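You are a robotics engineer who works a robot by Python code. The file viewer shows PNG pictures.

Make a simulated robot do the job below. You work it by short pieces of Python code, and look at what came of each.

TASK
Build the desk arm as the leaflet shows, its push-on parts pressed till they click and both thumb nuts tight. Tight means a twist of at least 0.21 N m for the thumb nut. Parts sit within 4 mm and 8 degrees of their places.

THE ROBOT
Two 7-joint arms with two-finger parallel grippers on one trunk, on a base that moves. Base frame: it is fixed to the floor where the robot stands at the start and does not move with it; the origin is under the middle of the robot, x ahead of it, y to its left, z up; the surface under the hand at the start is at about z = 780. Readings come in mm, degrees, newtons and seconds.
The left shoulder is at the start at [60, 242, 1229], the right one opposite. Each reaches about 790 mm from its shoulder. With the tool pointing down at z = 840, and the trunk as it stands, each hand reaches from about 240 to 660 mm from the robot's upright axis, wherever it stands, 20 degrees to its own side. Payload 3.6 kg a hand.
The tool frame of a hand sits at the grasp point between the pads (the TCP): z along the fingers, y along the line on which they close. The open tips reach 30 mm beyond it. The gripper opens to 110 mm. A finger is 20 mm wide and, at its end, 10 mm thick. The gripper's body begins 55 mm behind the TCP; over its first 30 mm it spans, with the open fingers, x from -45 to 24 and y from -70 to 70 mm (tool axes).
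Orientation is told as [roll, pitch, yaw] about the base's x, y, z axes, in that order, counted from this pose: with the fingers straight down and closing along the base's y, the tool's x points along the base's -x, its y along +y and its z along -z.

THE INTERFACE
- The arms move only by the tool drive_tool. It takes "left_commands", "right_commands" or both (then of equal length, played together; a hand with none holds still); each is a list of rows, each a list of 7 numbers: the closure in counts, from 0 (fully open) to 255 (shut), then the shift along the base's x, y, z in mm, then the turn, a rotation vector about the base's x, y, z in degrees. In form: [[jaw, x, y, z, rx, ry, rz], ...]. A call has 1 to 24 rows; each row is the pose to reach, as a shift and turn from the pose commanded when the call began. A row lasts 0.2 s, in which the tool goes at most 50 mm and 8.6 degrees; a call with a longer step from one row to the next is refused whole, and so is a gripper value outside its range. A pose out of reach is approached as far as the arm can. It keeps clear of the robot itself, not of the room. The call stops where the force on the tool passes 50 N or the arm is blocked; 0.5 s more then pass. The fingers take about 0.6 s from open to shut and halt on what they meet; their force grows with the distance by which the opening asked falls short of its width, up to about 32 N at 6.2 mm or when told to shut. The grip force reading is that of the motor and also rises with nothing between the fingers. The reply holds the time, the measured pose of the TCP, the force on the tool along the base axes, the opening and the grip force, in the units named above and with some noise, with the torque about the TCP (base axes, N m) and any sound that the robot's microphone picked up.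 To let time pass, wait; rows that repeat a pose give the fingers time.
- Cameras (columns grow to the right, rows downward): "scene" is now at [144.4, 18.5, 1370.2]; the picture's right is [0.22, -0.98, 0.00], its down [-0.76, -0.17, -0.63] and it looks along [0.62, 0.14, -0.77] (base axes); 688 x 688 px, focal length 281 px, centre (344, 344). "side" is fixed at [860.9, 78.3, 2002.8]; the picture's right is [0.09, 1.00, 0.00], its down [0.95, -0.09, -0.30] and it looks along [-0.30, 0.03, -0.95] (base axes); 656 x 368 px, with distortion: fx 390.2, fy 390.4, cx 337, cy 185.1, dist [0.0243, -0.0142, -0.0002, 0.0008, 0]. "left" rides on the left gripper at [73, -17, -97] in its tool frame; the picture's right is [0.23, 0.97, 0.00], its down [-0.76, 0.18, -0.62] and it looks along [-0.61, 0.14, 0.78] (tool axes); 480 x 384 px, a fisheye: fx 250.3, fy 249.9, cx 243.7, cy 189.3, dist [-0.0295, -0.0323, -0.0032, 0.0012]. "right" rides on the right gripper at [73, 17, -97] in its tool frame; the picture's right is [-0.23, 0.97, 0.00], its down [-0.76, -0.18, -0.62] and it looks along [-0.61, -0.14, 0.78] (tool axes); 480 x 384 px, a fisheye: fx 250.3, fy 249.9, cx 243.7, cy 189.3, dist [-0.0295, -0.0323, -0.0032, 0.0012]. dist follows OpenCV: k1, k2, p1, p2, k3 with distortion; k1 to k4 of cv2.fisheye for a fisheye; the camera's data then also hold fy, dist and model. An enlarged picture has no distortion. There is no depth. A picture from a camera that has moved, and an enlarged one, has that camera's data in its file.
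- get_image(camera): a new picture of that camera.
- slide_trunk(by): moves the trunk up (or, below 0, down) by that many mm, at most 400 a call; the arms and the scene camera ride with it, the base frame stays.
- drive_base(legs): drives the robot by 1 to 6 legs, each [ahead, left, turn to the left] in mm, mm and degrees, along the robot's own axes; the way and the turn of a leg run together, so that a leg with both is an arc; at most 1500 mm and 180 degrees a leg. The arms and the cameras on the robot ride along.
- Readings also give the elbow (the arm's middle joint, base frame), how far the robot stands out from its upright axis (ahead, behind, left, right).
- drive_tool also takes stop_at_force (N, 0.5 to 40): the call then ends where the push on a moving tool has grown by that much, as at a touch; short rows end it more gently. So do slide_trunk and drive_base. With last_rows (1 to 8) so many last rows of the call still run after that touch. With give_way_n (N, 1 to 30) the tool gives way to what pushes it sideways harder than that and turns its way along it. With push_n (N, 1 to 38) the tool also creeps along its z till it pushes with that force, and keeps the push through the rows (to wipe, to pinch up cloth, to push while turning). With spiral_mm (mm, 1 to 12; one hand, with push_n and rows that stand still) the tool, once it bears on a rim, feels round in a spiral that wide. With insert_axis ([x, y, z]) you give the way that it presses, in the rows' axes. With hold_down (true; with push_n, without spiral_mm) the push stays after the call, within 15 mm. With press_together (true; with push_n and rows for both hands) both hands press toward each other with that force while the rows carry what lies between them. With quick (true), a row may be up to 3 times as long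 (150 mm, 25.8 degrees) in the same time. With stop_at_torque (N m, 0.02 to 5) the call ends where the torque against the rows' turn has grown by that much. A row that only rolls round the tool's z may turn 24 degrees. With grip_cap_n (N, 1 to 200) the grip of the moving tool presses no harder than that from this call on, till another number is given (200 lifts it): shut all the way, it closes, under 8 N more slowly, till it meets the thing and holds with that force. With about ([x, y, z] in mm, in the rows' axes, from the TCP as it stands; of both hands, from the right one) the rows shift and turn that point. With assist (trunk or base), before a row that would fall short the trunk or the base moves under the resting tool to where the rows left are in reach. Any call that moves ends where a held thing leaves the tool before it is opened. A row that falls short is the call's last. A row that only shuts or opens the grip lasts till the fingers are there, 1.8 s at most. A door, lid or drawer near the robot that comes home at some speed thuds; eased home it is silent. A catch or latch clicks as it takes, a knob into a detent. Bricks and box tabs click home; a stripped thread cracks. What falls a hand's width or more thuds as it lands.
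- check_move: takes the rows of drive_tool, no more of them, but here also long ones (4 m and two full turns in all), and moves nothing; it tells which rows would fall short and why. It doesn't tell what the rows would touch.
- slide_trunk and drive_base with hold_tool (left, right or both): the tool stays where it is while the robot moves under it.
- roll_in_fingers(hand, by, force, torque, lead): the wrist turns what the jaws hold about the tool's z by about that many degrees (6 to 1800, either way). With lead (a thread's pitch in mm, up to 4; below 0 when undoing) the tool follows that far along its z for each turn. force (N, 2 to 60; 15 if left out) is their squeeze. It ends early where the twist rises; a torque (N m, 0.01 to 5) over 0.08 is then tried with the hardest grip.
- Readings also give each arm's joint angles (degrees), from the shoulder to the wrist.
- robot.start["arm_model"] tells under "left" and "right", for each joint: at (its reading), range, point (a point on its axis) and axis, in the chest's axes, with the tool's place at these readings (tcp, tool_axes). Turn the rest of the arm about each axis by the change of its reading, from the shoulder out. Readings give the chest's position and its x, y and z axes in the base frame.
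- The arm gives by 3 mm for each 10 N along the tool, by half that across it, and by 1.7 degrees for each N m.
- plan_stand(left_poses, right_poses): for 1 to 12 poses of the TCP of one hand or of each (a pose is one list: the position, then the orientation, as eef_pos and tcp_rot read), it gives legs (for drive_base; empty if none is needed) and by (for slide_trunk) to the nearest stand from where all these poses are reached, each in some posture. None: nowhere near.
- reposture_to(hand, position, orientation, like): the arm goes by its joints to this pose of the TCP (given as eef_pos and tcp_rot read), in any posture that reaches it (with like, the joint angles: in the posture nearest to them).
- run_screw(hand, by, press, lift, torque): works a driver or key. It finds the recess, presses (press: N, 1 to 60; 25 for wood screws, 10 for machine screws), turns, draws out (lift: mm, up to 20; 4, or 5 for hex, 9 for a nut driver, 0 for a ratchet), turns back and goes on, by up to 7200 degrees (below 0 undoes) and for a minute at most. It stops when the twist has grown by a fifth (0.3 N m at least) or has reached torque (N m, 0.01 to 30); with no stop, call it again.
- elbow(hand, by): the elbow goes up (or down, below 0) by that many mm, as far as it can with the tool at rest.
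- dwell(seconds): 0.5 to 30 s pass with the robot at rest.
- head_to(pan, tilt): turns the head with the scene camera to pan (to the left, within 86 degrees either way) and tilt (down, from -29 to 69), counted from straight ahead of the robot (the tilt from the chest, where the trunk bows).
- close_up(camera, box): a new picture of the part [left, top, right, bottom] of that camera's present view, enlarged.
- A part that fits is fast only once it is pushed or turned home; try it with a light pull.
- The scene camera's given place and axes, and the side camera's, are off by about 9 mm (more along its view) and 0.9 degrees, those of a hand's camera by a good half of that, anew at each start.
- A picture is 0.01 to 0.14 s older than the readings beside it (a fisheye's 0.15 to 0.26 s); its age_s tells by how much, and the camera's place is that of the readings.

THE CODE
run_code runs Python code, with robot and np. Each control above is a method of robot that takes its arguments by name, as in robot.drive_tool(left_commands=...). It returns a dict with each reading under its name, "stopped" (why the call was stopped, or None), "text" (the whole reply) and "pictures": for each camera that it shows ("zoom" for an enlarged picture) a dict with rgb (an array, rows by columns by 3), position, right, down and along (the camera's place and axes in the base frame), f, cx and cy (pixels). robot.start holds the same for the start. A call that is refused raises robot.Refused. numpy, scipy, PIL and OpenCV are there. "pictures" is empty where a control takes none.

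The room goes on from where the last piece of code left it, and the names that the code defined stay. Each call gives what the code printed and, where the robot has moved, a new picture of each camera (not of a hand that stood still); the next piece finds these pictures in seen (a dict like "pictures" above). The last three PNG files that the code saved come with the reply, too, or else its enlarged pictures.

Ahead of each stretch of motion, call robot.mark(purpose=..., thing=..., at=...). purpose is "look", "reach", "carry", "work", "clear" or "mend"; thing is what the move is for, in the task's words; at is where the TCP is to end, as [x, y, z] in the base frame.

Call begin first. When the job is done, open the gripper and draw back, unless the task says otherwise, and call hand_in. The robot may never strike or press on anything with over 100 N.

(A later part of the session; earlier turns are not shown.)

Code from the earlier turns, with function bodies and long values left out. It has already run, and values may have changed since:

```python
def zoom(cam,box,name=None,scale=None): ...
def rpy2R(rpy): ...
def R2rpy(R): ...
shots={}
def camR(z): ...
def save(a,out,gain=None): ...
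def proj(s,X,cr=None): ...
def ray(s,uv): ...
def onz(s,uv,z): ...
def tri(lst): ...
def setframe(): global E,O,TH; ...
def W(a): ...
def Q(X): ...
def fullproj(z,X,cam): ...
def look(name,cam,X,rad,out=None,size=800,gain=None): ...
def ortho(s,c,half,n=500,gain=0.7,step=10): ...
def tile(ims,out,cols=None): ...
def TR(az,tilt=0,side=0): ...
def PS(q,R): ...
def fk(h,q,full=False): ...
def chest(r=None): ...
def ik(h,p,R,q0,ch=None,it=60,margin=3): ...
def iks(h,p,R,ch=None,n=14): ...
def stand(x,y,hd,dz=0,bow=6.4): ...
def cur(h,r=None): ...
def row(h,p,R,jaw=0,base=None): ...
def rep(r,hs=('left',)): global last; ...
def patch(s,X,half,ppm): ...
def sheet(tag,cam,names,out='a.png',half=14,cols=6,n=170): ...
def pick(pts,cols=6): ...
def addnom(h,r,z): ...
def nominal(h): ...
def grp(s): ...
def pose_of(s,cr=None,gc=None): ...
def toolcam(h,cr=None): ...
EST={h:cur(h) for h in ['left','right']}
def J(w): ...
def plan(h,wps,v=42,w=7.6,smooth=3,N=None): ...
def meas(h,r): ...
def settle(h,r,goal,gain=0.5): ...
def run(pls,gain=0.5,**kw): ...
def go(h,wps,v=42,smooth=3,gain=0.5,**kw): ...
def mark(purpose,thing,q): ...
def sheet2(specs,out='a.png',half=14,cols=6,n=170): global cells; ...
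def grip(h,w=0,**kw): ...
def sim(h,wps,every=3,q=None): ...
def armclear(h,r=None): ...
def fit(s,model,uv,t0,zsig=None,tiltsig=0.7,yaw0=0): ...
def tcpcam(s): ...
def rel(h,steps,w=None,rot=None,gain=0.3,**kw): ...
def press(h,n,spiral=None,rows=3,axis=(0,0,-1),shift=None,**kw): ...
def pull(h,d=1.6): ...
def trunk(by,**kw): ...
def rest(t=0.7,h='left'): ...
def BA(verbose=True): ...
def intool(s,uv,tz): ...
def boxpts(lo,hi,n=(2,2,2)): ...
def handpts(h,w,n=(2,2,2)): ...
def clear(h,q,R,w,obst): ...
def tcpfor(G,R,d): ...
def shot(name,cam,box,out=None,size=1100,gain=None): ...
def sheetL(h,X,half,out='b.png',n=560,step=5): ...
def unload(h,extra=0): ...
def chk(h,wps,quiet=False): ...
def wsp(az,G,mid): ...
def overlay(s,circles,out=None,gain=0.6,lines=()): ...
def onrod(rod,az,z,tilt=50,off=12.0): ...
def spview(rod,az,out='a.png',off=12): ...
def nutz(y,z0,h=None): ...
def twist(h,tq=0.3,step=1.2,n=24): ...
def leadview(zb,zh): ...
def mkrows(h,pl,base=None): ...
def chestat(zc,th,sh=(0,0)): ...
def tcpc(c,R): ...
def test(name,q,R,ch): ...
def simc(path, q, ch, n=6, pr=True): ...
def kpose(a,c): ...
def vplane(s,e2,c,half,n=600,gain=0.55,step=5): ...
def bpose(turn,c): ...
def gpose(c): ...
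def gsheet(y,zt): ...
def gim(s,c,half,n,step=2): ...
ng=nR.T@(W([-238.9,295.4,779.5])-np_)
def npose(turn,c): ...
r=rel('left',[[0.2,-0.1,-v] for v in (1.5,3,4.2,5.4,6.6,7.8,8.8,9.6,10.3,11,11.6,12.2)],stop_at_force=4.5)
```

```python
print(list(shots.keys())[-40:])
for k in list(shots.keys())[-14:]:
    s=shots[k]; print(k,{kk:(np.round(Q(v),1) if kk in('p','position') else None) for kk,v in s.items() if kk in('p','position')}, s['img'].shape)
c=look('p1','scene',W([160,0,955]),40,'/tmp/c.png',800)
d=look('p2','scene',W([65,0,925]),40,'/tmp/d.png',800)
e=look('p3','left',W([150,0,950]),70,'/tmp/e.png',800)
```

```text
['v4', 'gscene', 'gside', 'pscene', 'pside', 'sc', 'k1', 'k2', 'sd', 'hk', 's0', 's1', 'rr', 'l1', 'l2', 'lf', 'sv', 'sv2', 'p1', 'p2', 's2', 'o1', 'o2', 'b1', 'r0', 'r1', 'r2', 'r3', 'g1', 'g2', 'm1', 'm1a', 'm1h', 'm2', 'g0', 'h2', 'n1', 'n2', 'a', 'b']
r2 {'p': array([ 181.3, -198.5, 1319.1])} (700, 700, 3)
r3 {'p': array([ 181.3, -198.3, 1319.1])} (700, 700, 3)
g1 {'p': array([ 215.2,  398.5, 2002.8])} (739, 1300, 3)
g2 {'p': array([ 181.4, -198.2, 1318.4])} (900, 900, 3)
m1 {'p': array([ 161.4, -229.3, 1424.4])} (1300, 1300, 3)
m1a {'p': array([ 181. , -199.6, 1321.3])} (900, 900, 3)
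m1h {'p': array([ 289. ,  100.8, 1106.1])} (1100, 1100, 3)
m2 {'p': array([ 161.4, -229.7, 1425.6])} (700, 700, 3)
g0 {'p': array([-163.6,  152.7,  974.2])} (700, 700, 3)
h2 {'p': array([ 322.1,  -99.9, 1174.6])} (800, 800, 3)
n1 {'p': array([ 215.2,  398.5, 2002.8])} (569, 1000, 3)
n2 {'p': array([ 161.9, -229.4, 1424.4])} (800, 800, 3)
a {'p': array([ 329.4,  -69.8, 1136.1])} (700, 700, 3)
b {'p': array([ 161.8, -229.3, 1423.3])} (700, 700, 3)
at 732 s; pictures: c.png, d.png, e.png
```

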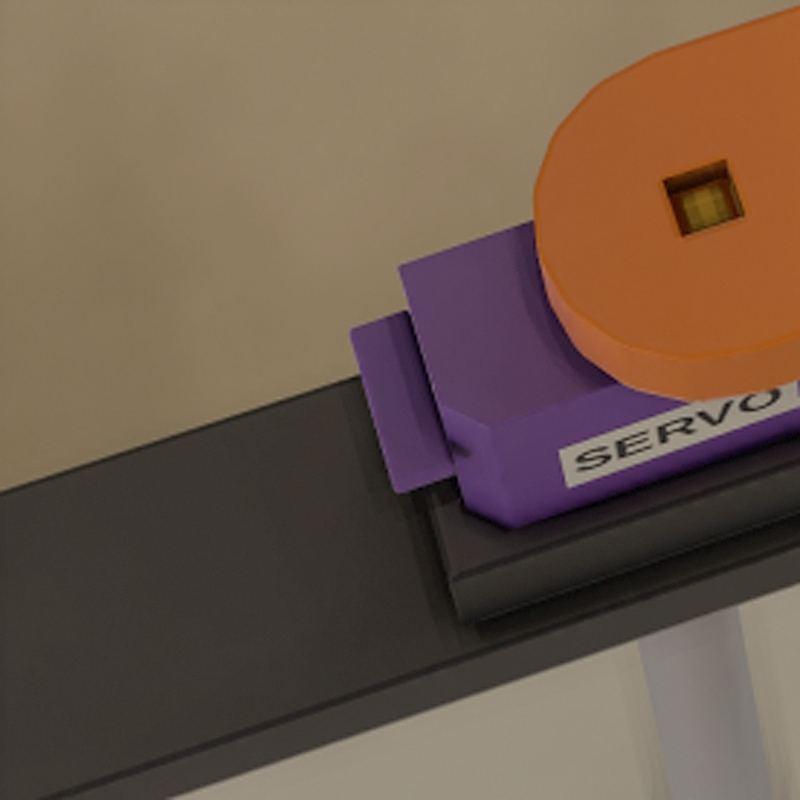

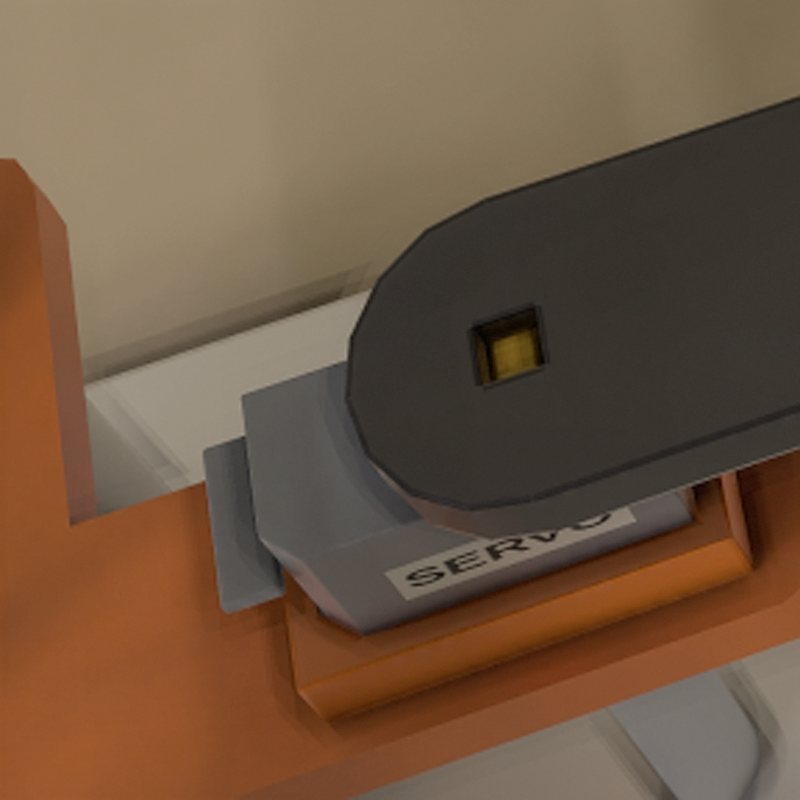

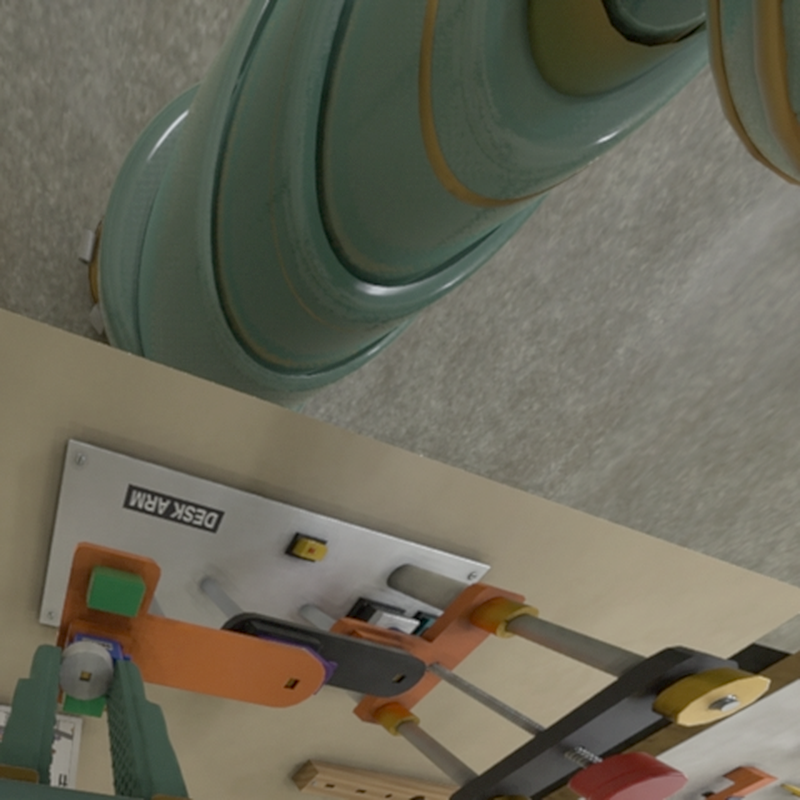

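```python
look('q1','scene',W([305,-5,995]),45,None,900)
look('q2','left',W([305,-5,995]),45,None,900)
ims=[ortho('n2',[305,-15,995],30,500,step=5),ortho('q1',[305,-15,995],30,500,step=5),ortho('h2',[305,-15,995],30,500,step=5),ortho('q2',[305,-15,995],30,500,step=5)]
tile(ims,'/tmp/t.png',2)
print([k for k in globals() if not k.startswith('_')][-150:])
```

```text
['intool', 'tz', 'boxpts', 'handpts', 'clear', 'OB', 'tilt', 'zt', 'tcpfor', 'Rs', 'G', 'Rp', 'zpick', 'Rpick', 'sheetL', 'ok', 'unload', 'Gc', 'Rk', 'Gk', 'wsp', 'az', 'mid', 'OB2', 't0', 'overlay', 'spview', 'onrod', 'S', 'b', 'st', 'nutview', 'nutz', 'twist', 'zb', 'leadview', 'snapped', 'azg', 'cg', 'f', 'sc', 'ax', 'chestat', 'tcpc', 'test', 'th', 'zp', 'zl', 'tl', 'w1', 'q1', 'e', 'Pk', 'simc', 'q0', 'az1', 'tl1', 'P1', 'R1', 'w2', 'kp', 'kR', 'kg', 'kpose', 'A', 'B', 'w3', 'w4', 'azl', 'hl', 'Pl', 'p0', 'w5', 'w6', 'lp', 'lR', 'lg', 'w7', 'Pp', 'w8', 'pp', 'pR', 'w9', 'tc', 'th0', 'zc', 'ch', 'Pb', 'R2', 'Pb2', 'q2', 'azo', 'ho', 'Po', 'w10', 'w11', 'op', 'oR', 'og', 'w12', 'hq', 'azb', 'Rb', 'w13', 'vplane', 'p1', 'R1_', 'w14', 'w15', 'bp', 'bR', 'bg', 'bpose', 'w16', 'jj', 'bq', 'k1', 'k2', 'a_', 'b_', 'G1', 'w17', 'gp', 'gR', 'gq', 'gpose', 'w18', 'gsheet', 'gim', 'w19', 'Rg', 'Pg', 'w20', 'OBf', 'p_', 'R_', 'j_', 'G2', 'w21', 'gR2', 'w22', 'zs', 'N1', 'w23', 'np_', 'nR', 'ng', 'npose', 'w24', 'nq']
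at 732 s; pictures: t.png
```

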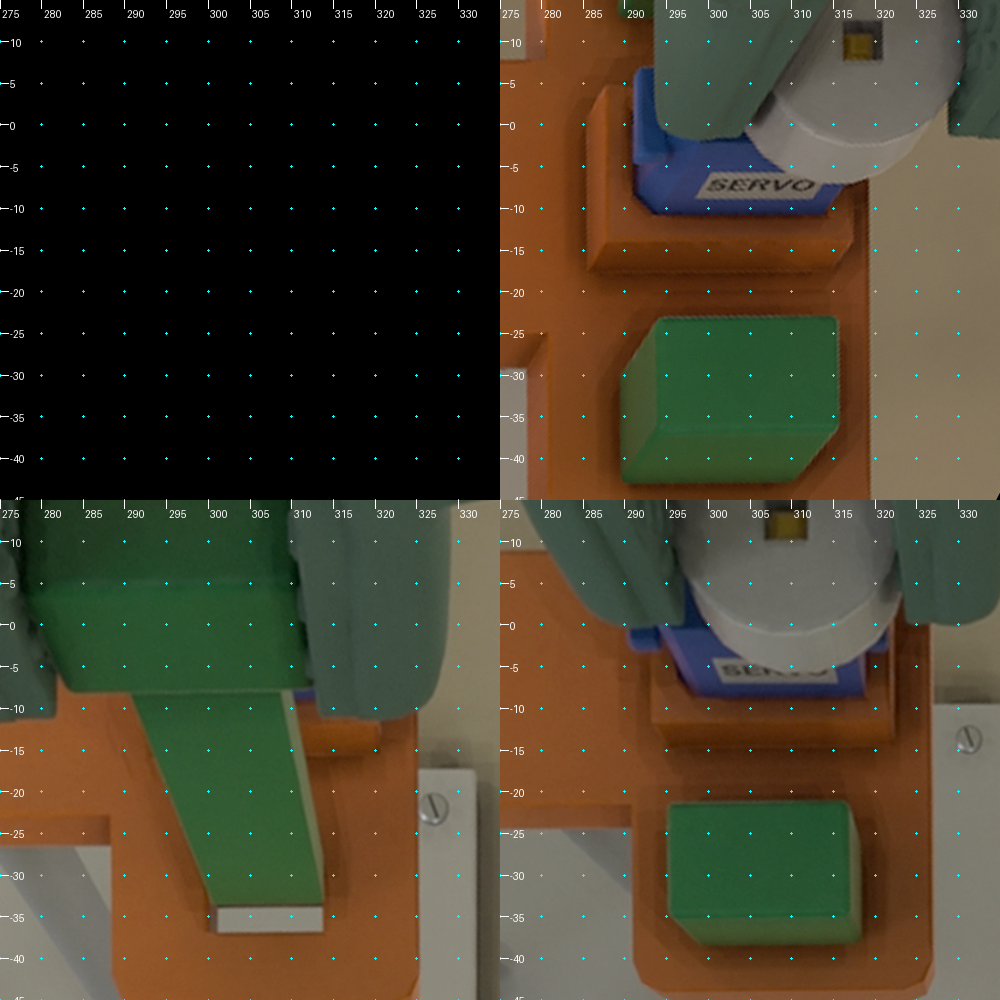

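```python
def jshots(tag):
    look(tag+'b','scene',W([308,0,1000]),28,None,700)
    look(tag+'p','scene',W([175,0,960]),28,None,700)
    look(tag+'g','scene',W([65,0,925]),28,None,700)
    look(tag+'h','left',W([312,0,1005]),22,None,700)
jshots('A')
mark('mend','white pinion',[312.4,2.8,1041.8])
r=rel('left',[[0,0,0.3*k] for k in range(1,11)],stop_at_force=3)
r=rest(0.6)
jshots('B')
def jcmp(t1,t2,out='/tmp/t.png',n=450):
    ims=[]
    for t in (t1,t2):
        ims+= [vplane(t+'g',-6,[62,925],22,n),vplane(t+'p',-6,[175,960],22,n),vplane(t+'b',-6,[306,1000],22,n),vplane(t+'h',-6,[306,1000],22,n)]
    tile(ims,out,4)
jcmp('A','B')
```

```text
err [-0.2 -0.4 -1.3] [0. 0. 0.]
left Q [ 312.2    2.5 1040.5] az -89.7 z [ 0. -0. -1.] F [-0.5 -0.9 -0.8] T [-0.02  0.05  0.02] w 22.8 g 32.2 j [  97   15 -102  102 -118   94  -89]
  >> None | left joints allow a turn about the tool's z of: [80.0, -290.0]
   err [-0.1 -0.2 -0.9] [0. 0. 0.]
left Q [ 312.2    2.6 1040.5] az -89.7 z [ 0. -0. -1.] F [-0.1  0.   0. ] T [-0.01  0.    0.01] w 22.8 g 32.1 j [  97   15 -102  102 -118   94  -89]
at 735 s; pictures: scene, side, t.png
```

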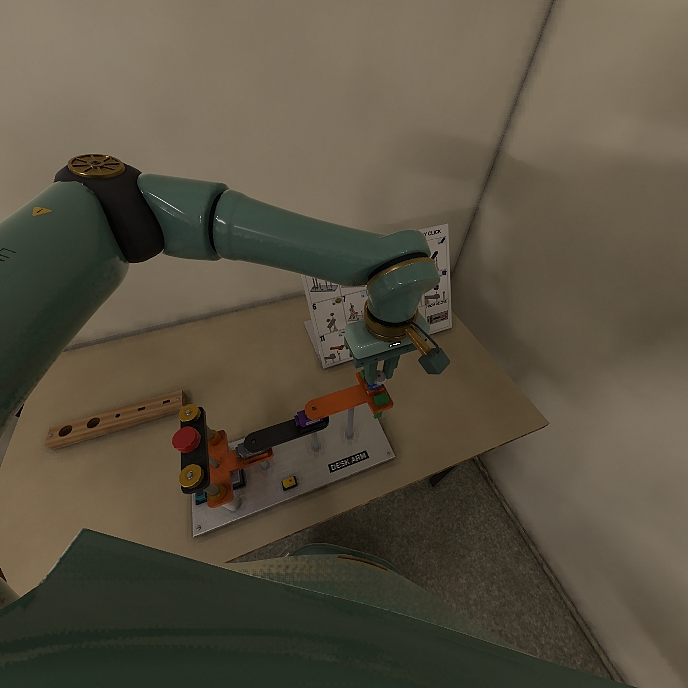

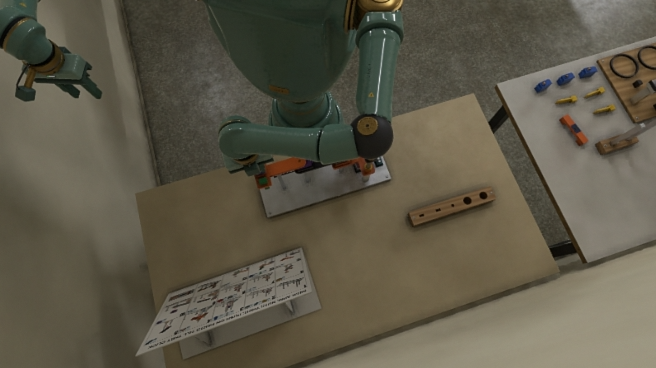

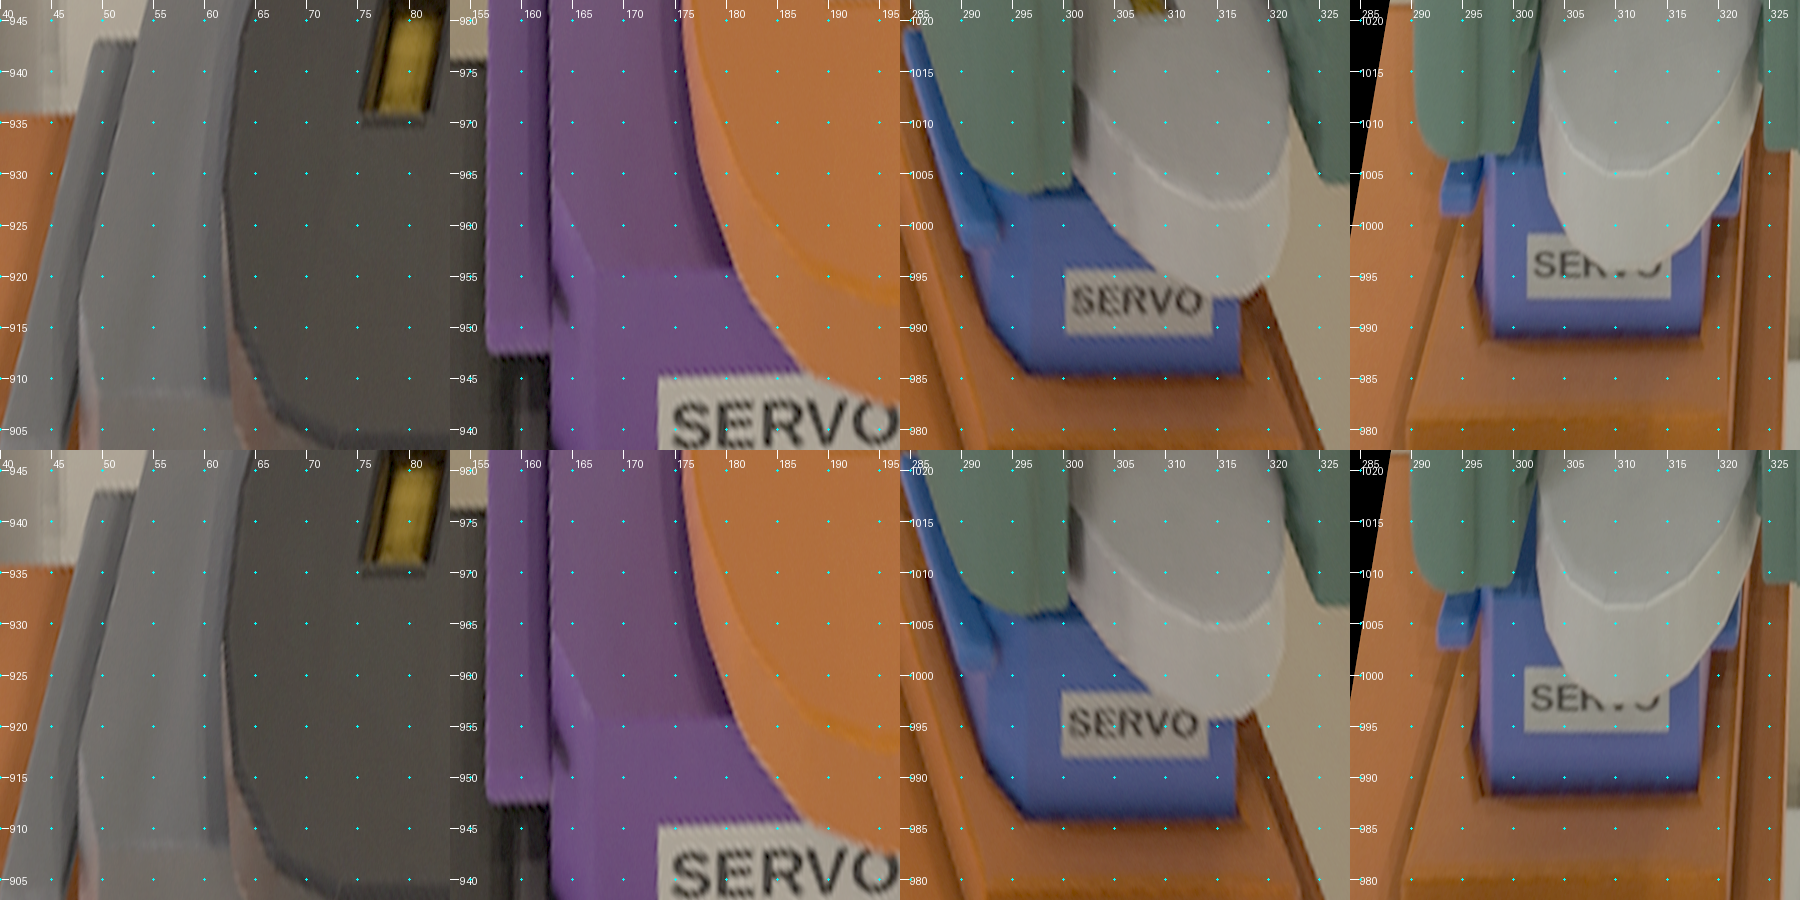

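```python
mark('mend','blue servo',[312.2,2.6,1049])
r=rel('left',[[0,0,v] for v in (1.5,3.5,6,8)],stop_at_force=3.5)
jshots('C')
print(Q(EST['left'][0]))
tile([shots['Cb']['img'],shots['Ch']['img']],'/tmp/a.png')
jcmp('A','C')
```

```text
err [ 0.3 -0.2  0.6] [0. 0. 0.]
left Q [ 312.6    2.5 1049.5] az -89.7 z [ 0. -0. -1.] F [-0.4  1.2  0.3] T [-0.   -0.02  0.02] w 22.8 g 32.1 j [  98   15 -102  102 -117   94  -90]
  >> None | left joints allow a turn about the tool's z of: [80.0, -290.0]
[ 312.36    2.58 1049.05]
at 737 s; pictures: scene, left, side, a.png, t.png
```

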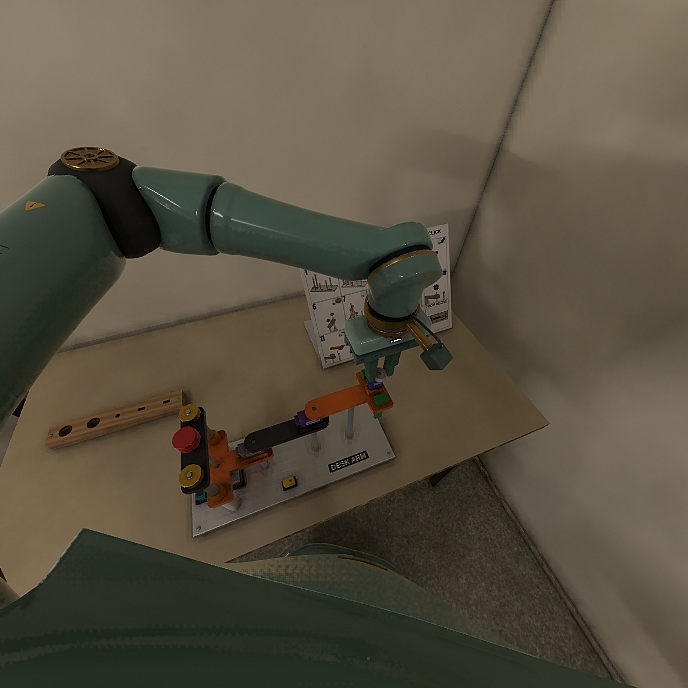

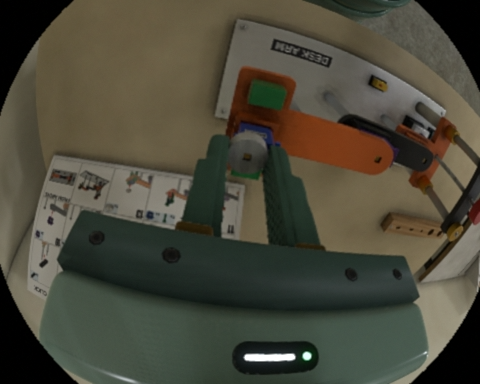

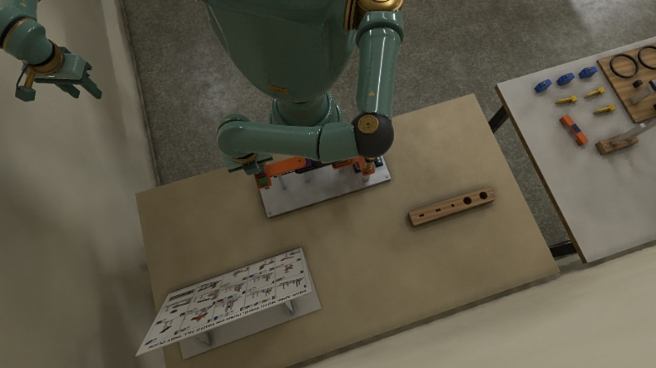

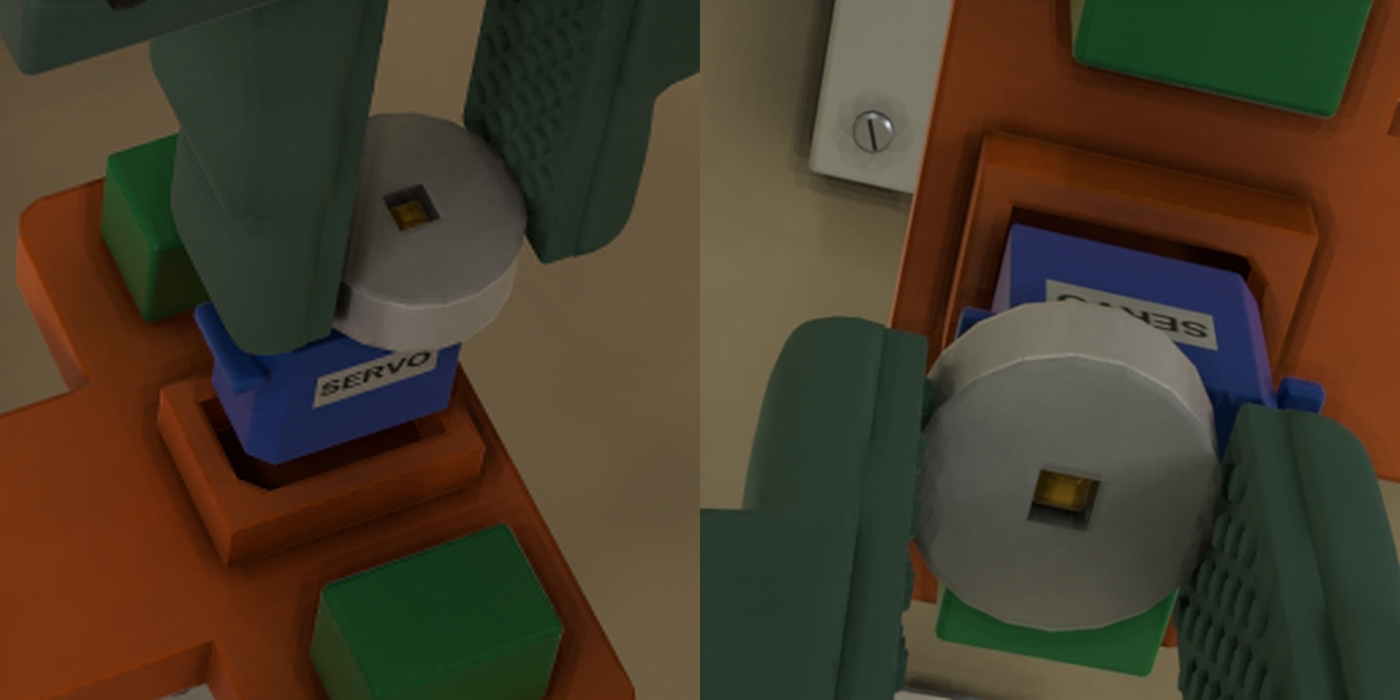

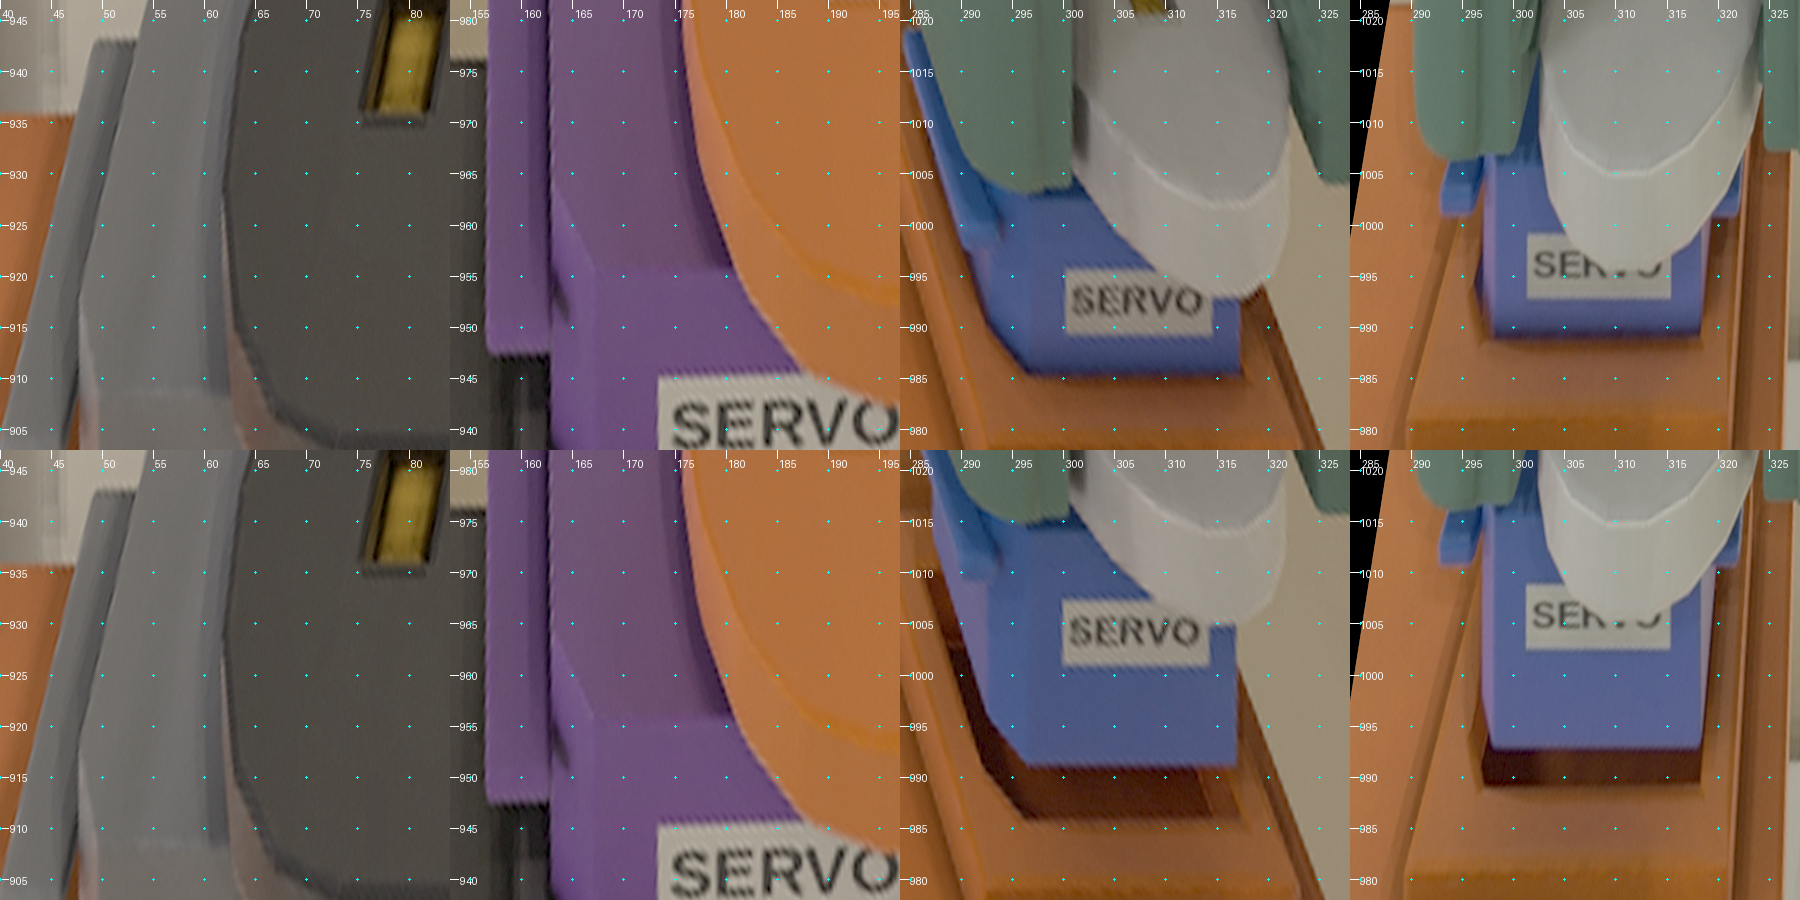

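```python
mark('mend','blue servo',[312.2,2.6,1038.6])
r=rel('left',[[-0.1,0,-v] for v in (1.5,3,4.2,5.4,6.6,7.8,8.8,9.5,10.1,10.6)],stop_at_force=3)
jshots('D')
print(Q(EST['left'][0]))
tile([shots['Db']['img'],shots['Dh']['img']],'/tmp/a.png')
jcmp('A','D')
```

```text
err [-2.5  0.1  1.1] [0. 0. 0.]
left Q [ 309.8    2.7 1039.6] az -89.7 z [ 0. -0. -1.] F [-1.5  0.3  1.5] T [-0.03  0.03  0.  ] w 22.8 g 32.0 j [  97   15 -102  102 -118   93  -89]
  >> None | left joints allow a turn about the tool's z of: [90.0, -290.0]
[ 311.52    2.61 1038.8 ]
at 739 s; pictures: scene, left, side, a.png, t.png
```

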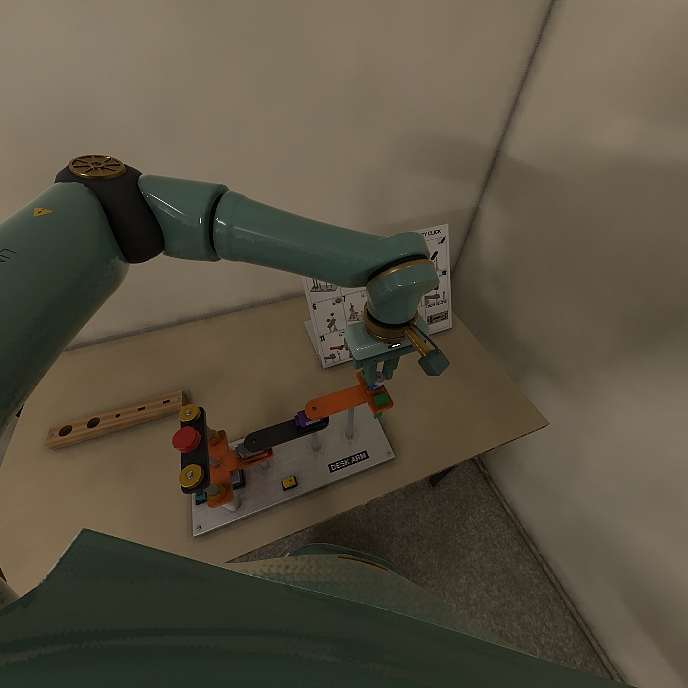

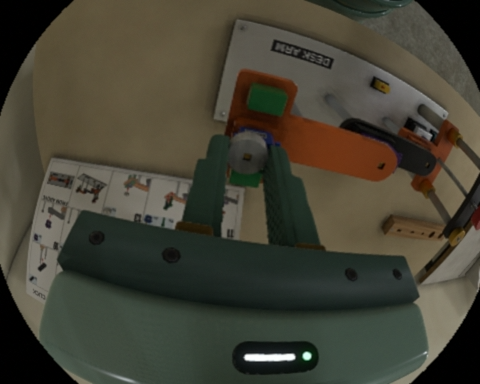

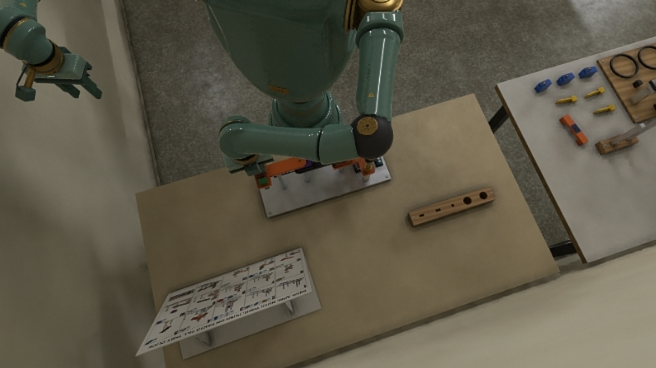

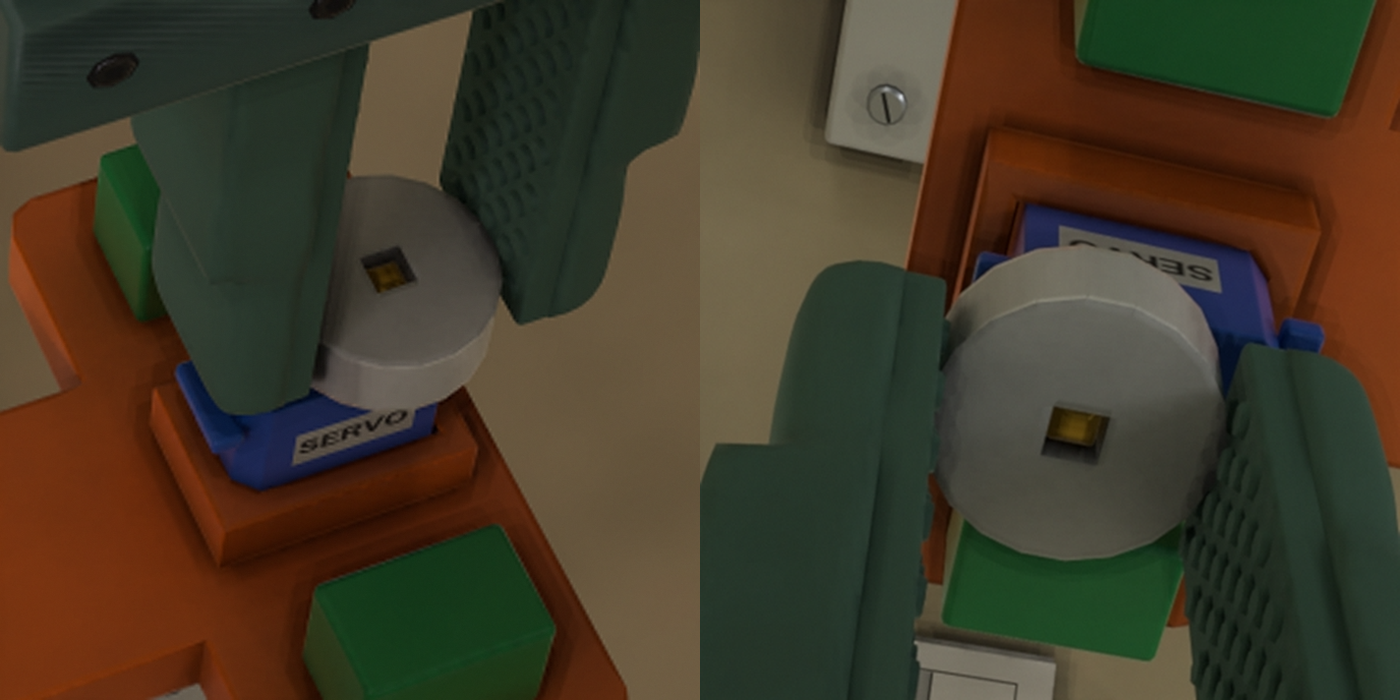

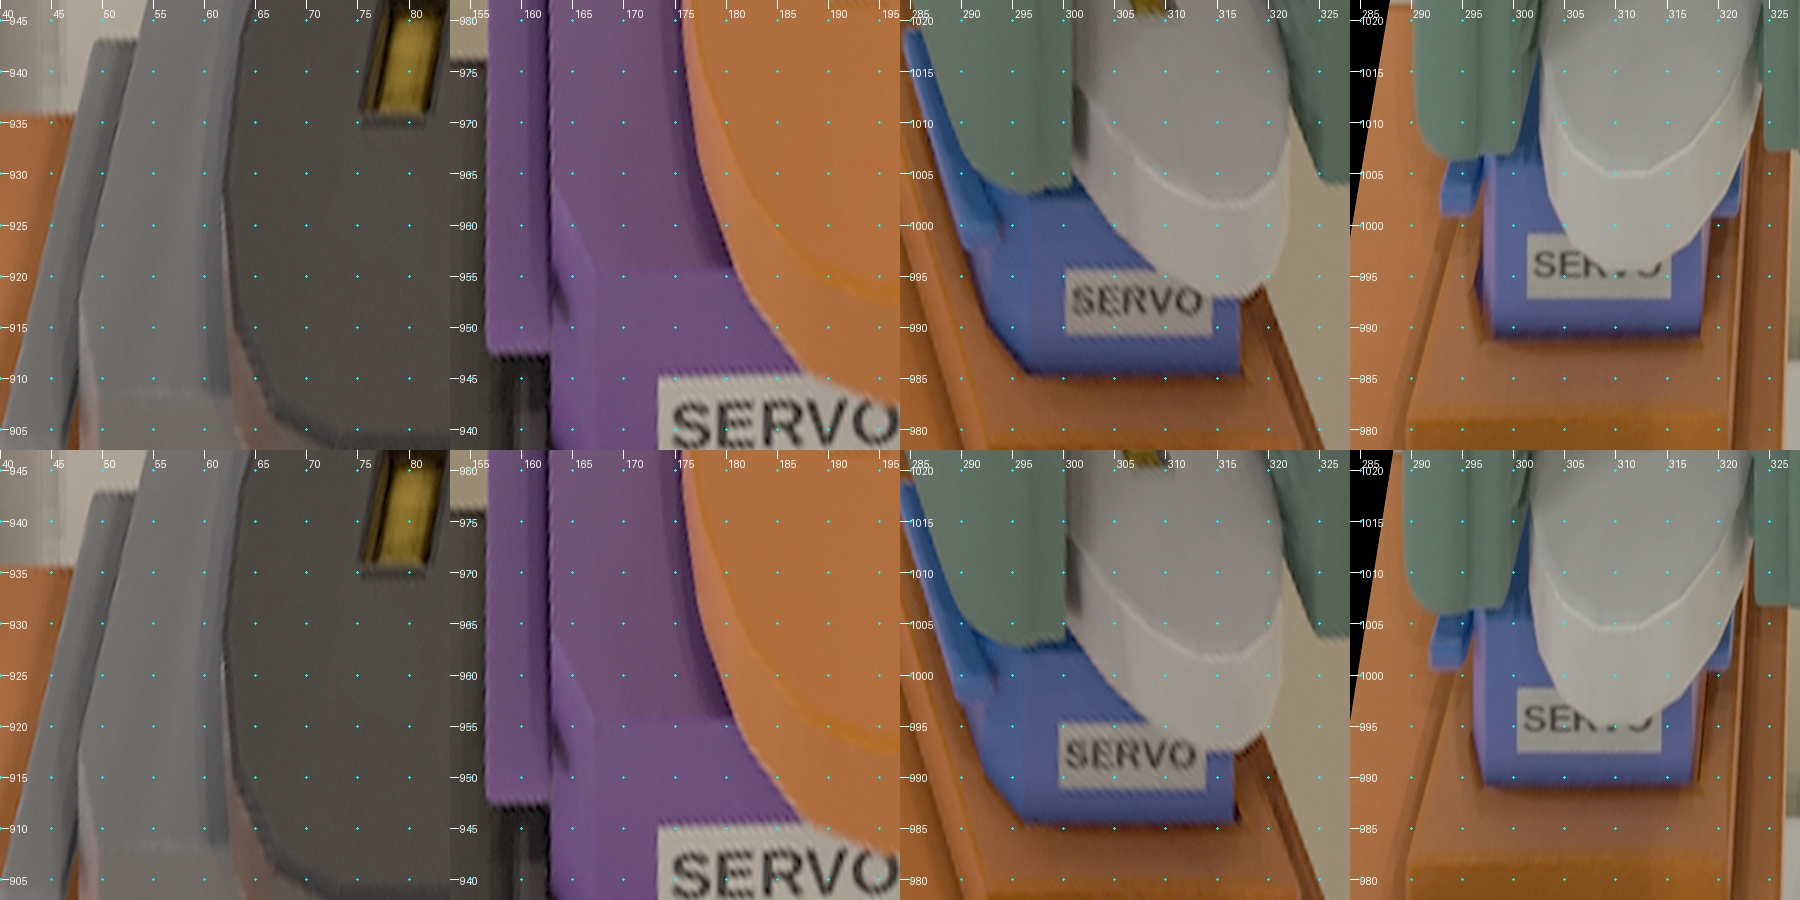

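```python
mark('work','blue servo',[311.8,2.2,1033])
r=grip('left',27.5)
jshots('E')
tile([shots['Eb']['img'],shots['Eh']['img']],'/tmp/a.png')
jcmp('D','E')
```

```text
err [-1.3  0.4  0.3] [-0.1 -0.  -0. ]
left Q [ 310.3    3.  1039.1] az -89.7 z [ 0. -0. -1.] F [-0.9 -0.3 -0.1] T [ 0.   -0.04  0.  ] w 27.6 g 0.1 j [  97   15 -102  102 -118   93  -89]
  >> None | left joints allow a turn about the tool's z of: [90.0, -290.0]
at 740 s; pictures: scene, left, side, a.png, t.png
```

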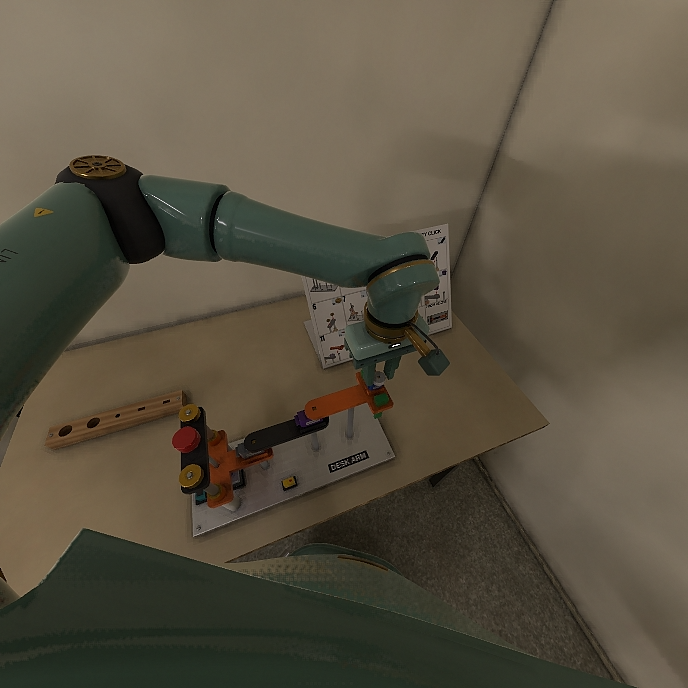

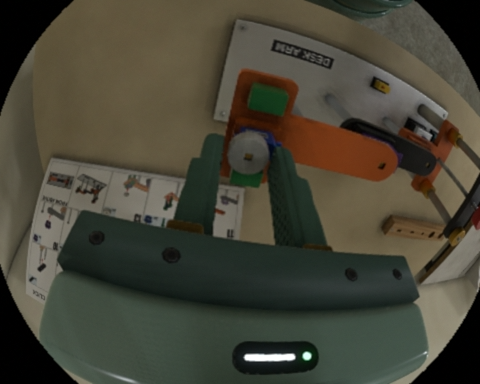

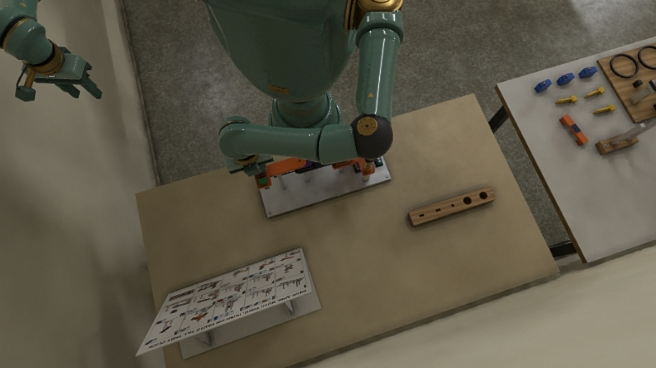

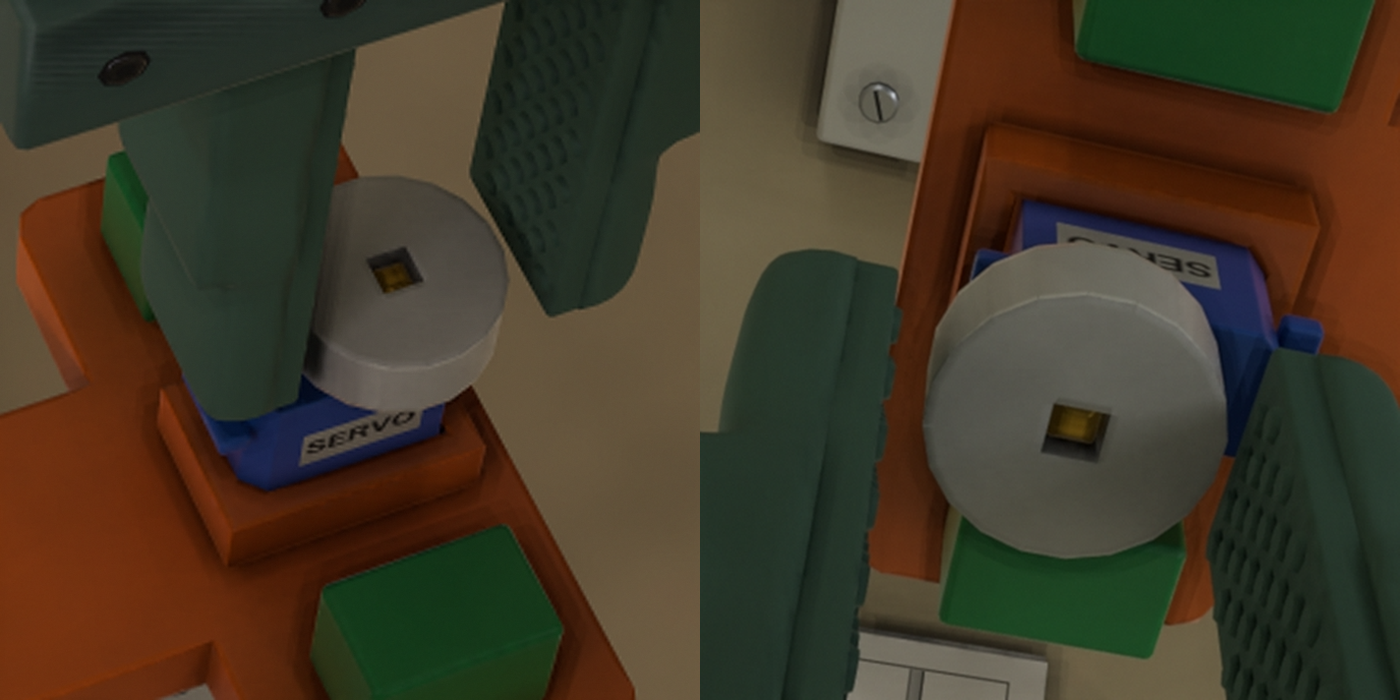

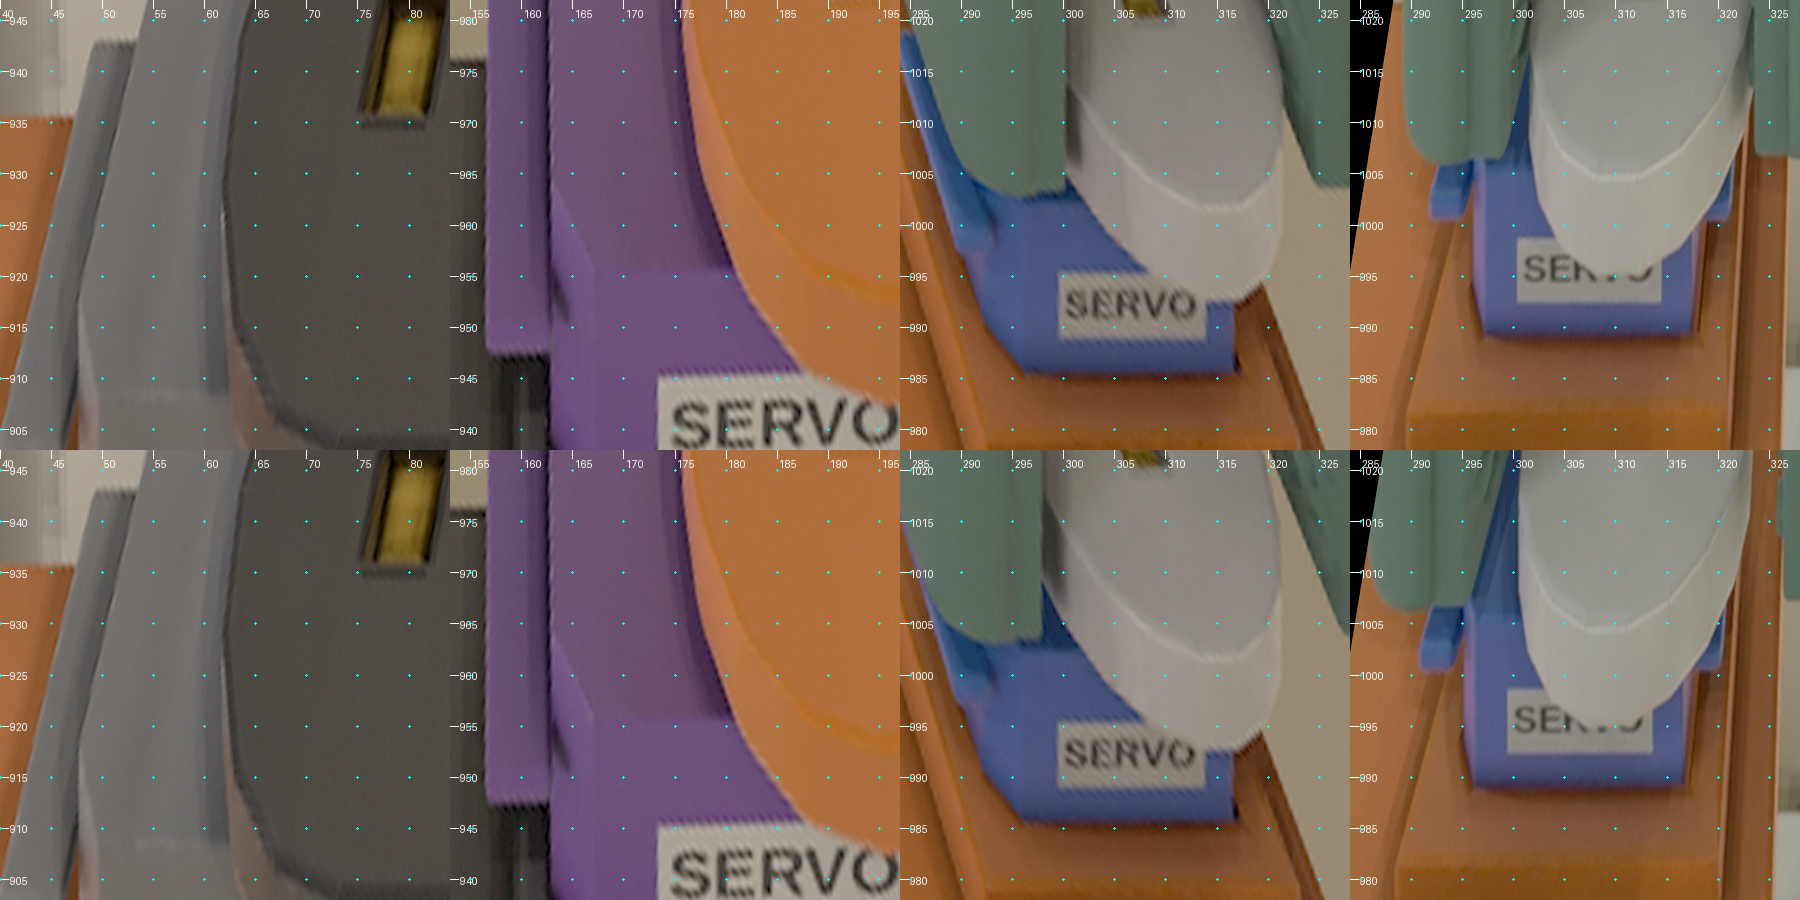

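```python
mark('work','blue servo',[311.5,2.2,1032])
r=rel('left',[[0.4,-0.4,-v] for v in (1.5,3,4,4.6,5.2,5.7,6.2,6.7,7.2,7.7,8.2,8.7,9.2,9.7)],stop_at_force=4)
jshots('F')
tile([shots['Fb']['img'],shots['Fh']['img']],'/tmp/a.png')
jcmp('E','F')
```

```text
err [-0.1  0.5  5.4] [ 0.  0. -0.]
left Q [ 311.5    2.8 1034.6] az -89.7 z [ 0. -0. -1.] F [-1.3 -0.6  1.9] T [-0.02  0.05  0.04] w 27.6 g 0.2 j [  96   15 -103  101 -118   93  -89]
  >> stopped in row 6 (left hand): the force on the tool changed by as much as was asked; the commanded pose now lies on the row's line, as far along as the tool got | left joints allow a turn about the tool's z of: [90.0, -290.0] / heard: snap / stopped in row 6 (left hand): the force on the tool changed by as much as was asked; the commanded pose now lies on the row's line, as far along as the tool got
at 741 s; pictures: scene, left, side, a.png, t.png
```

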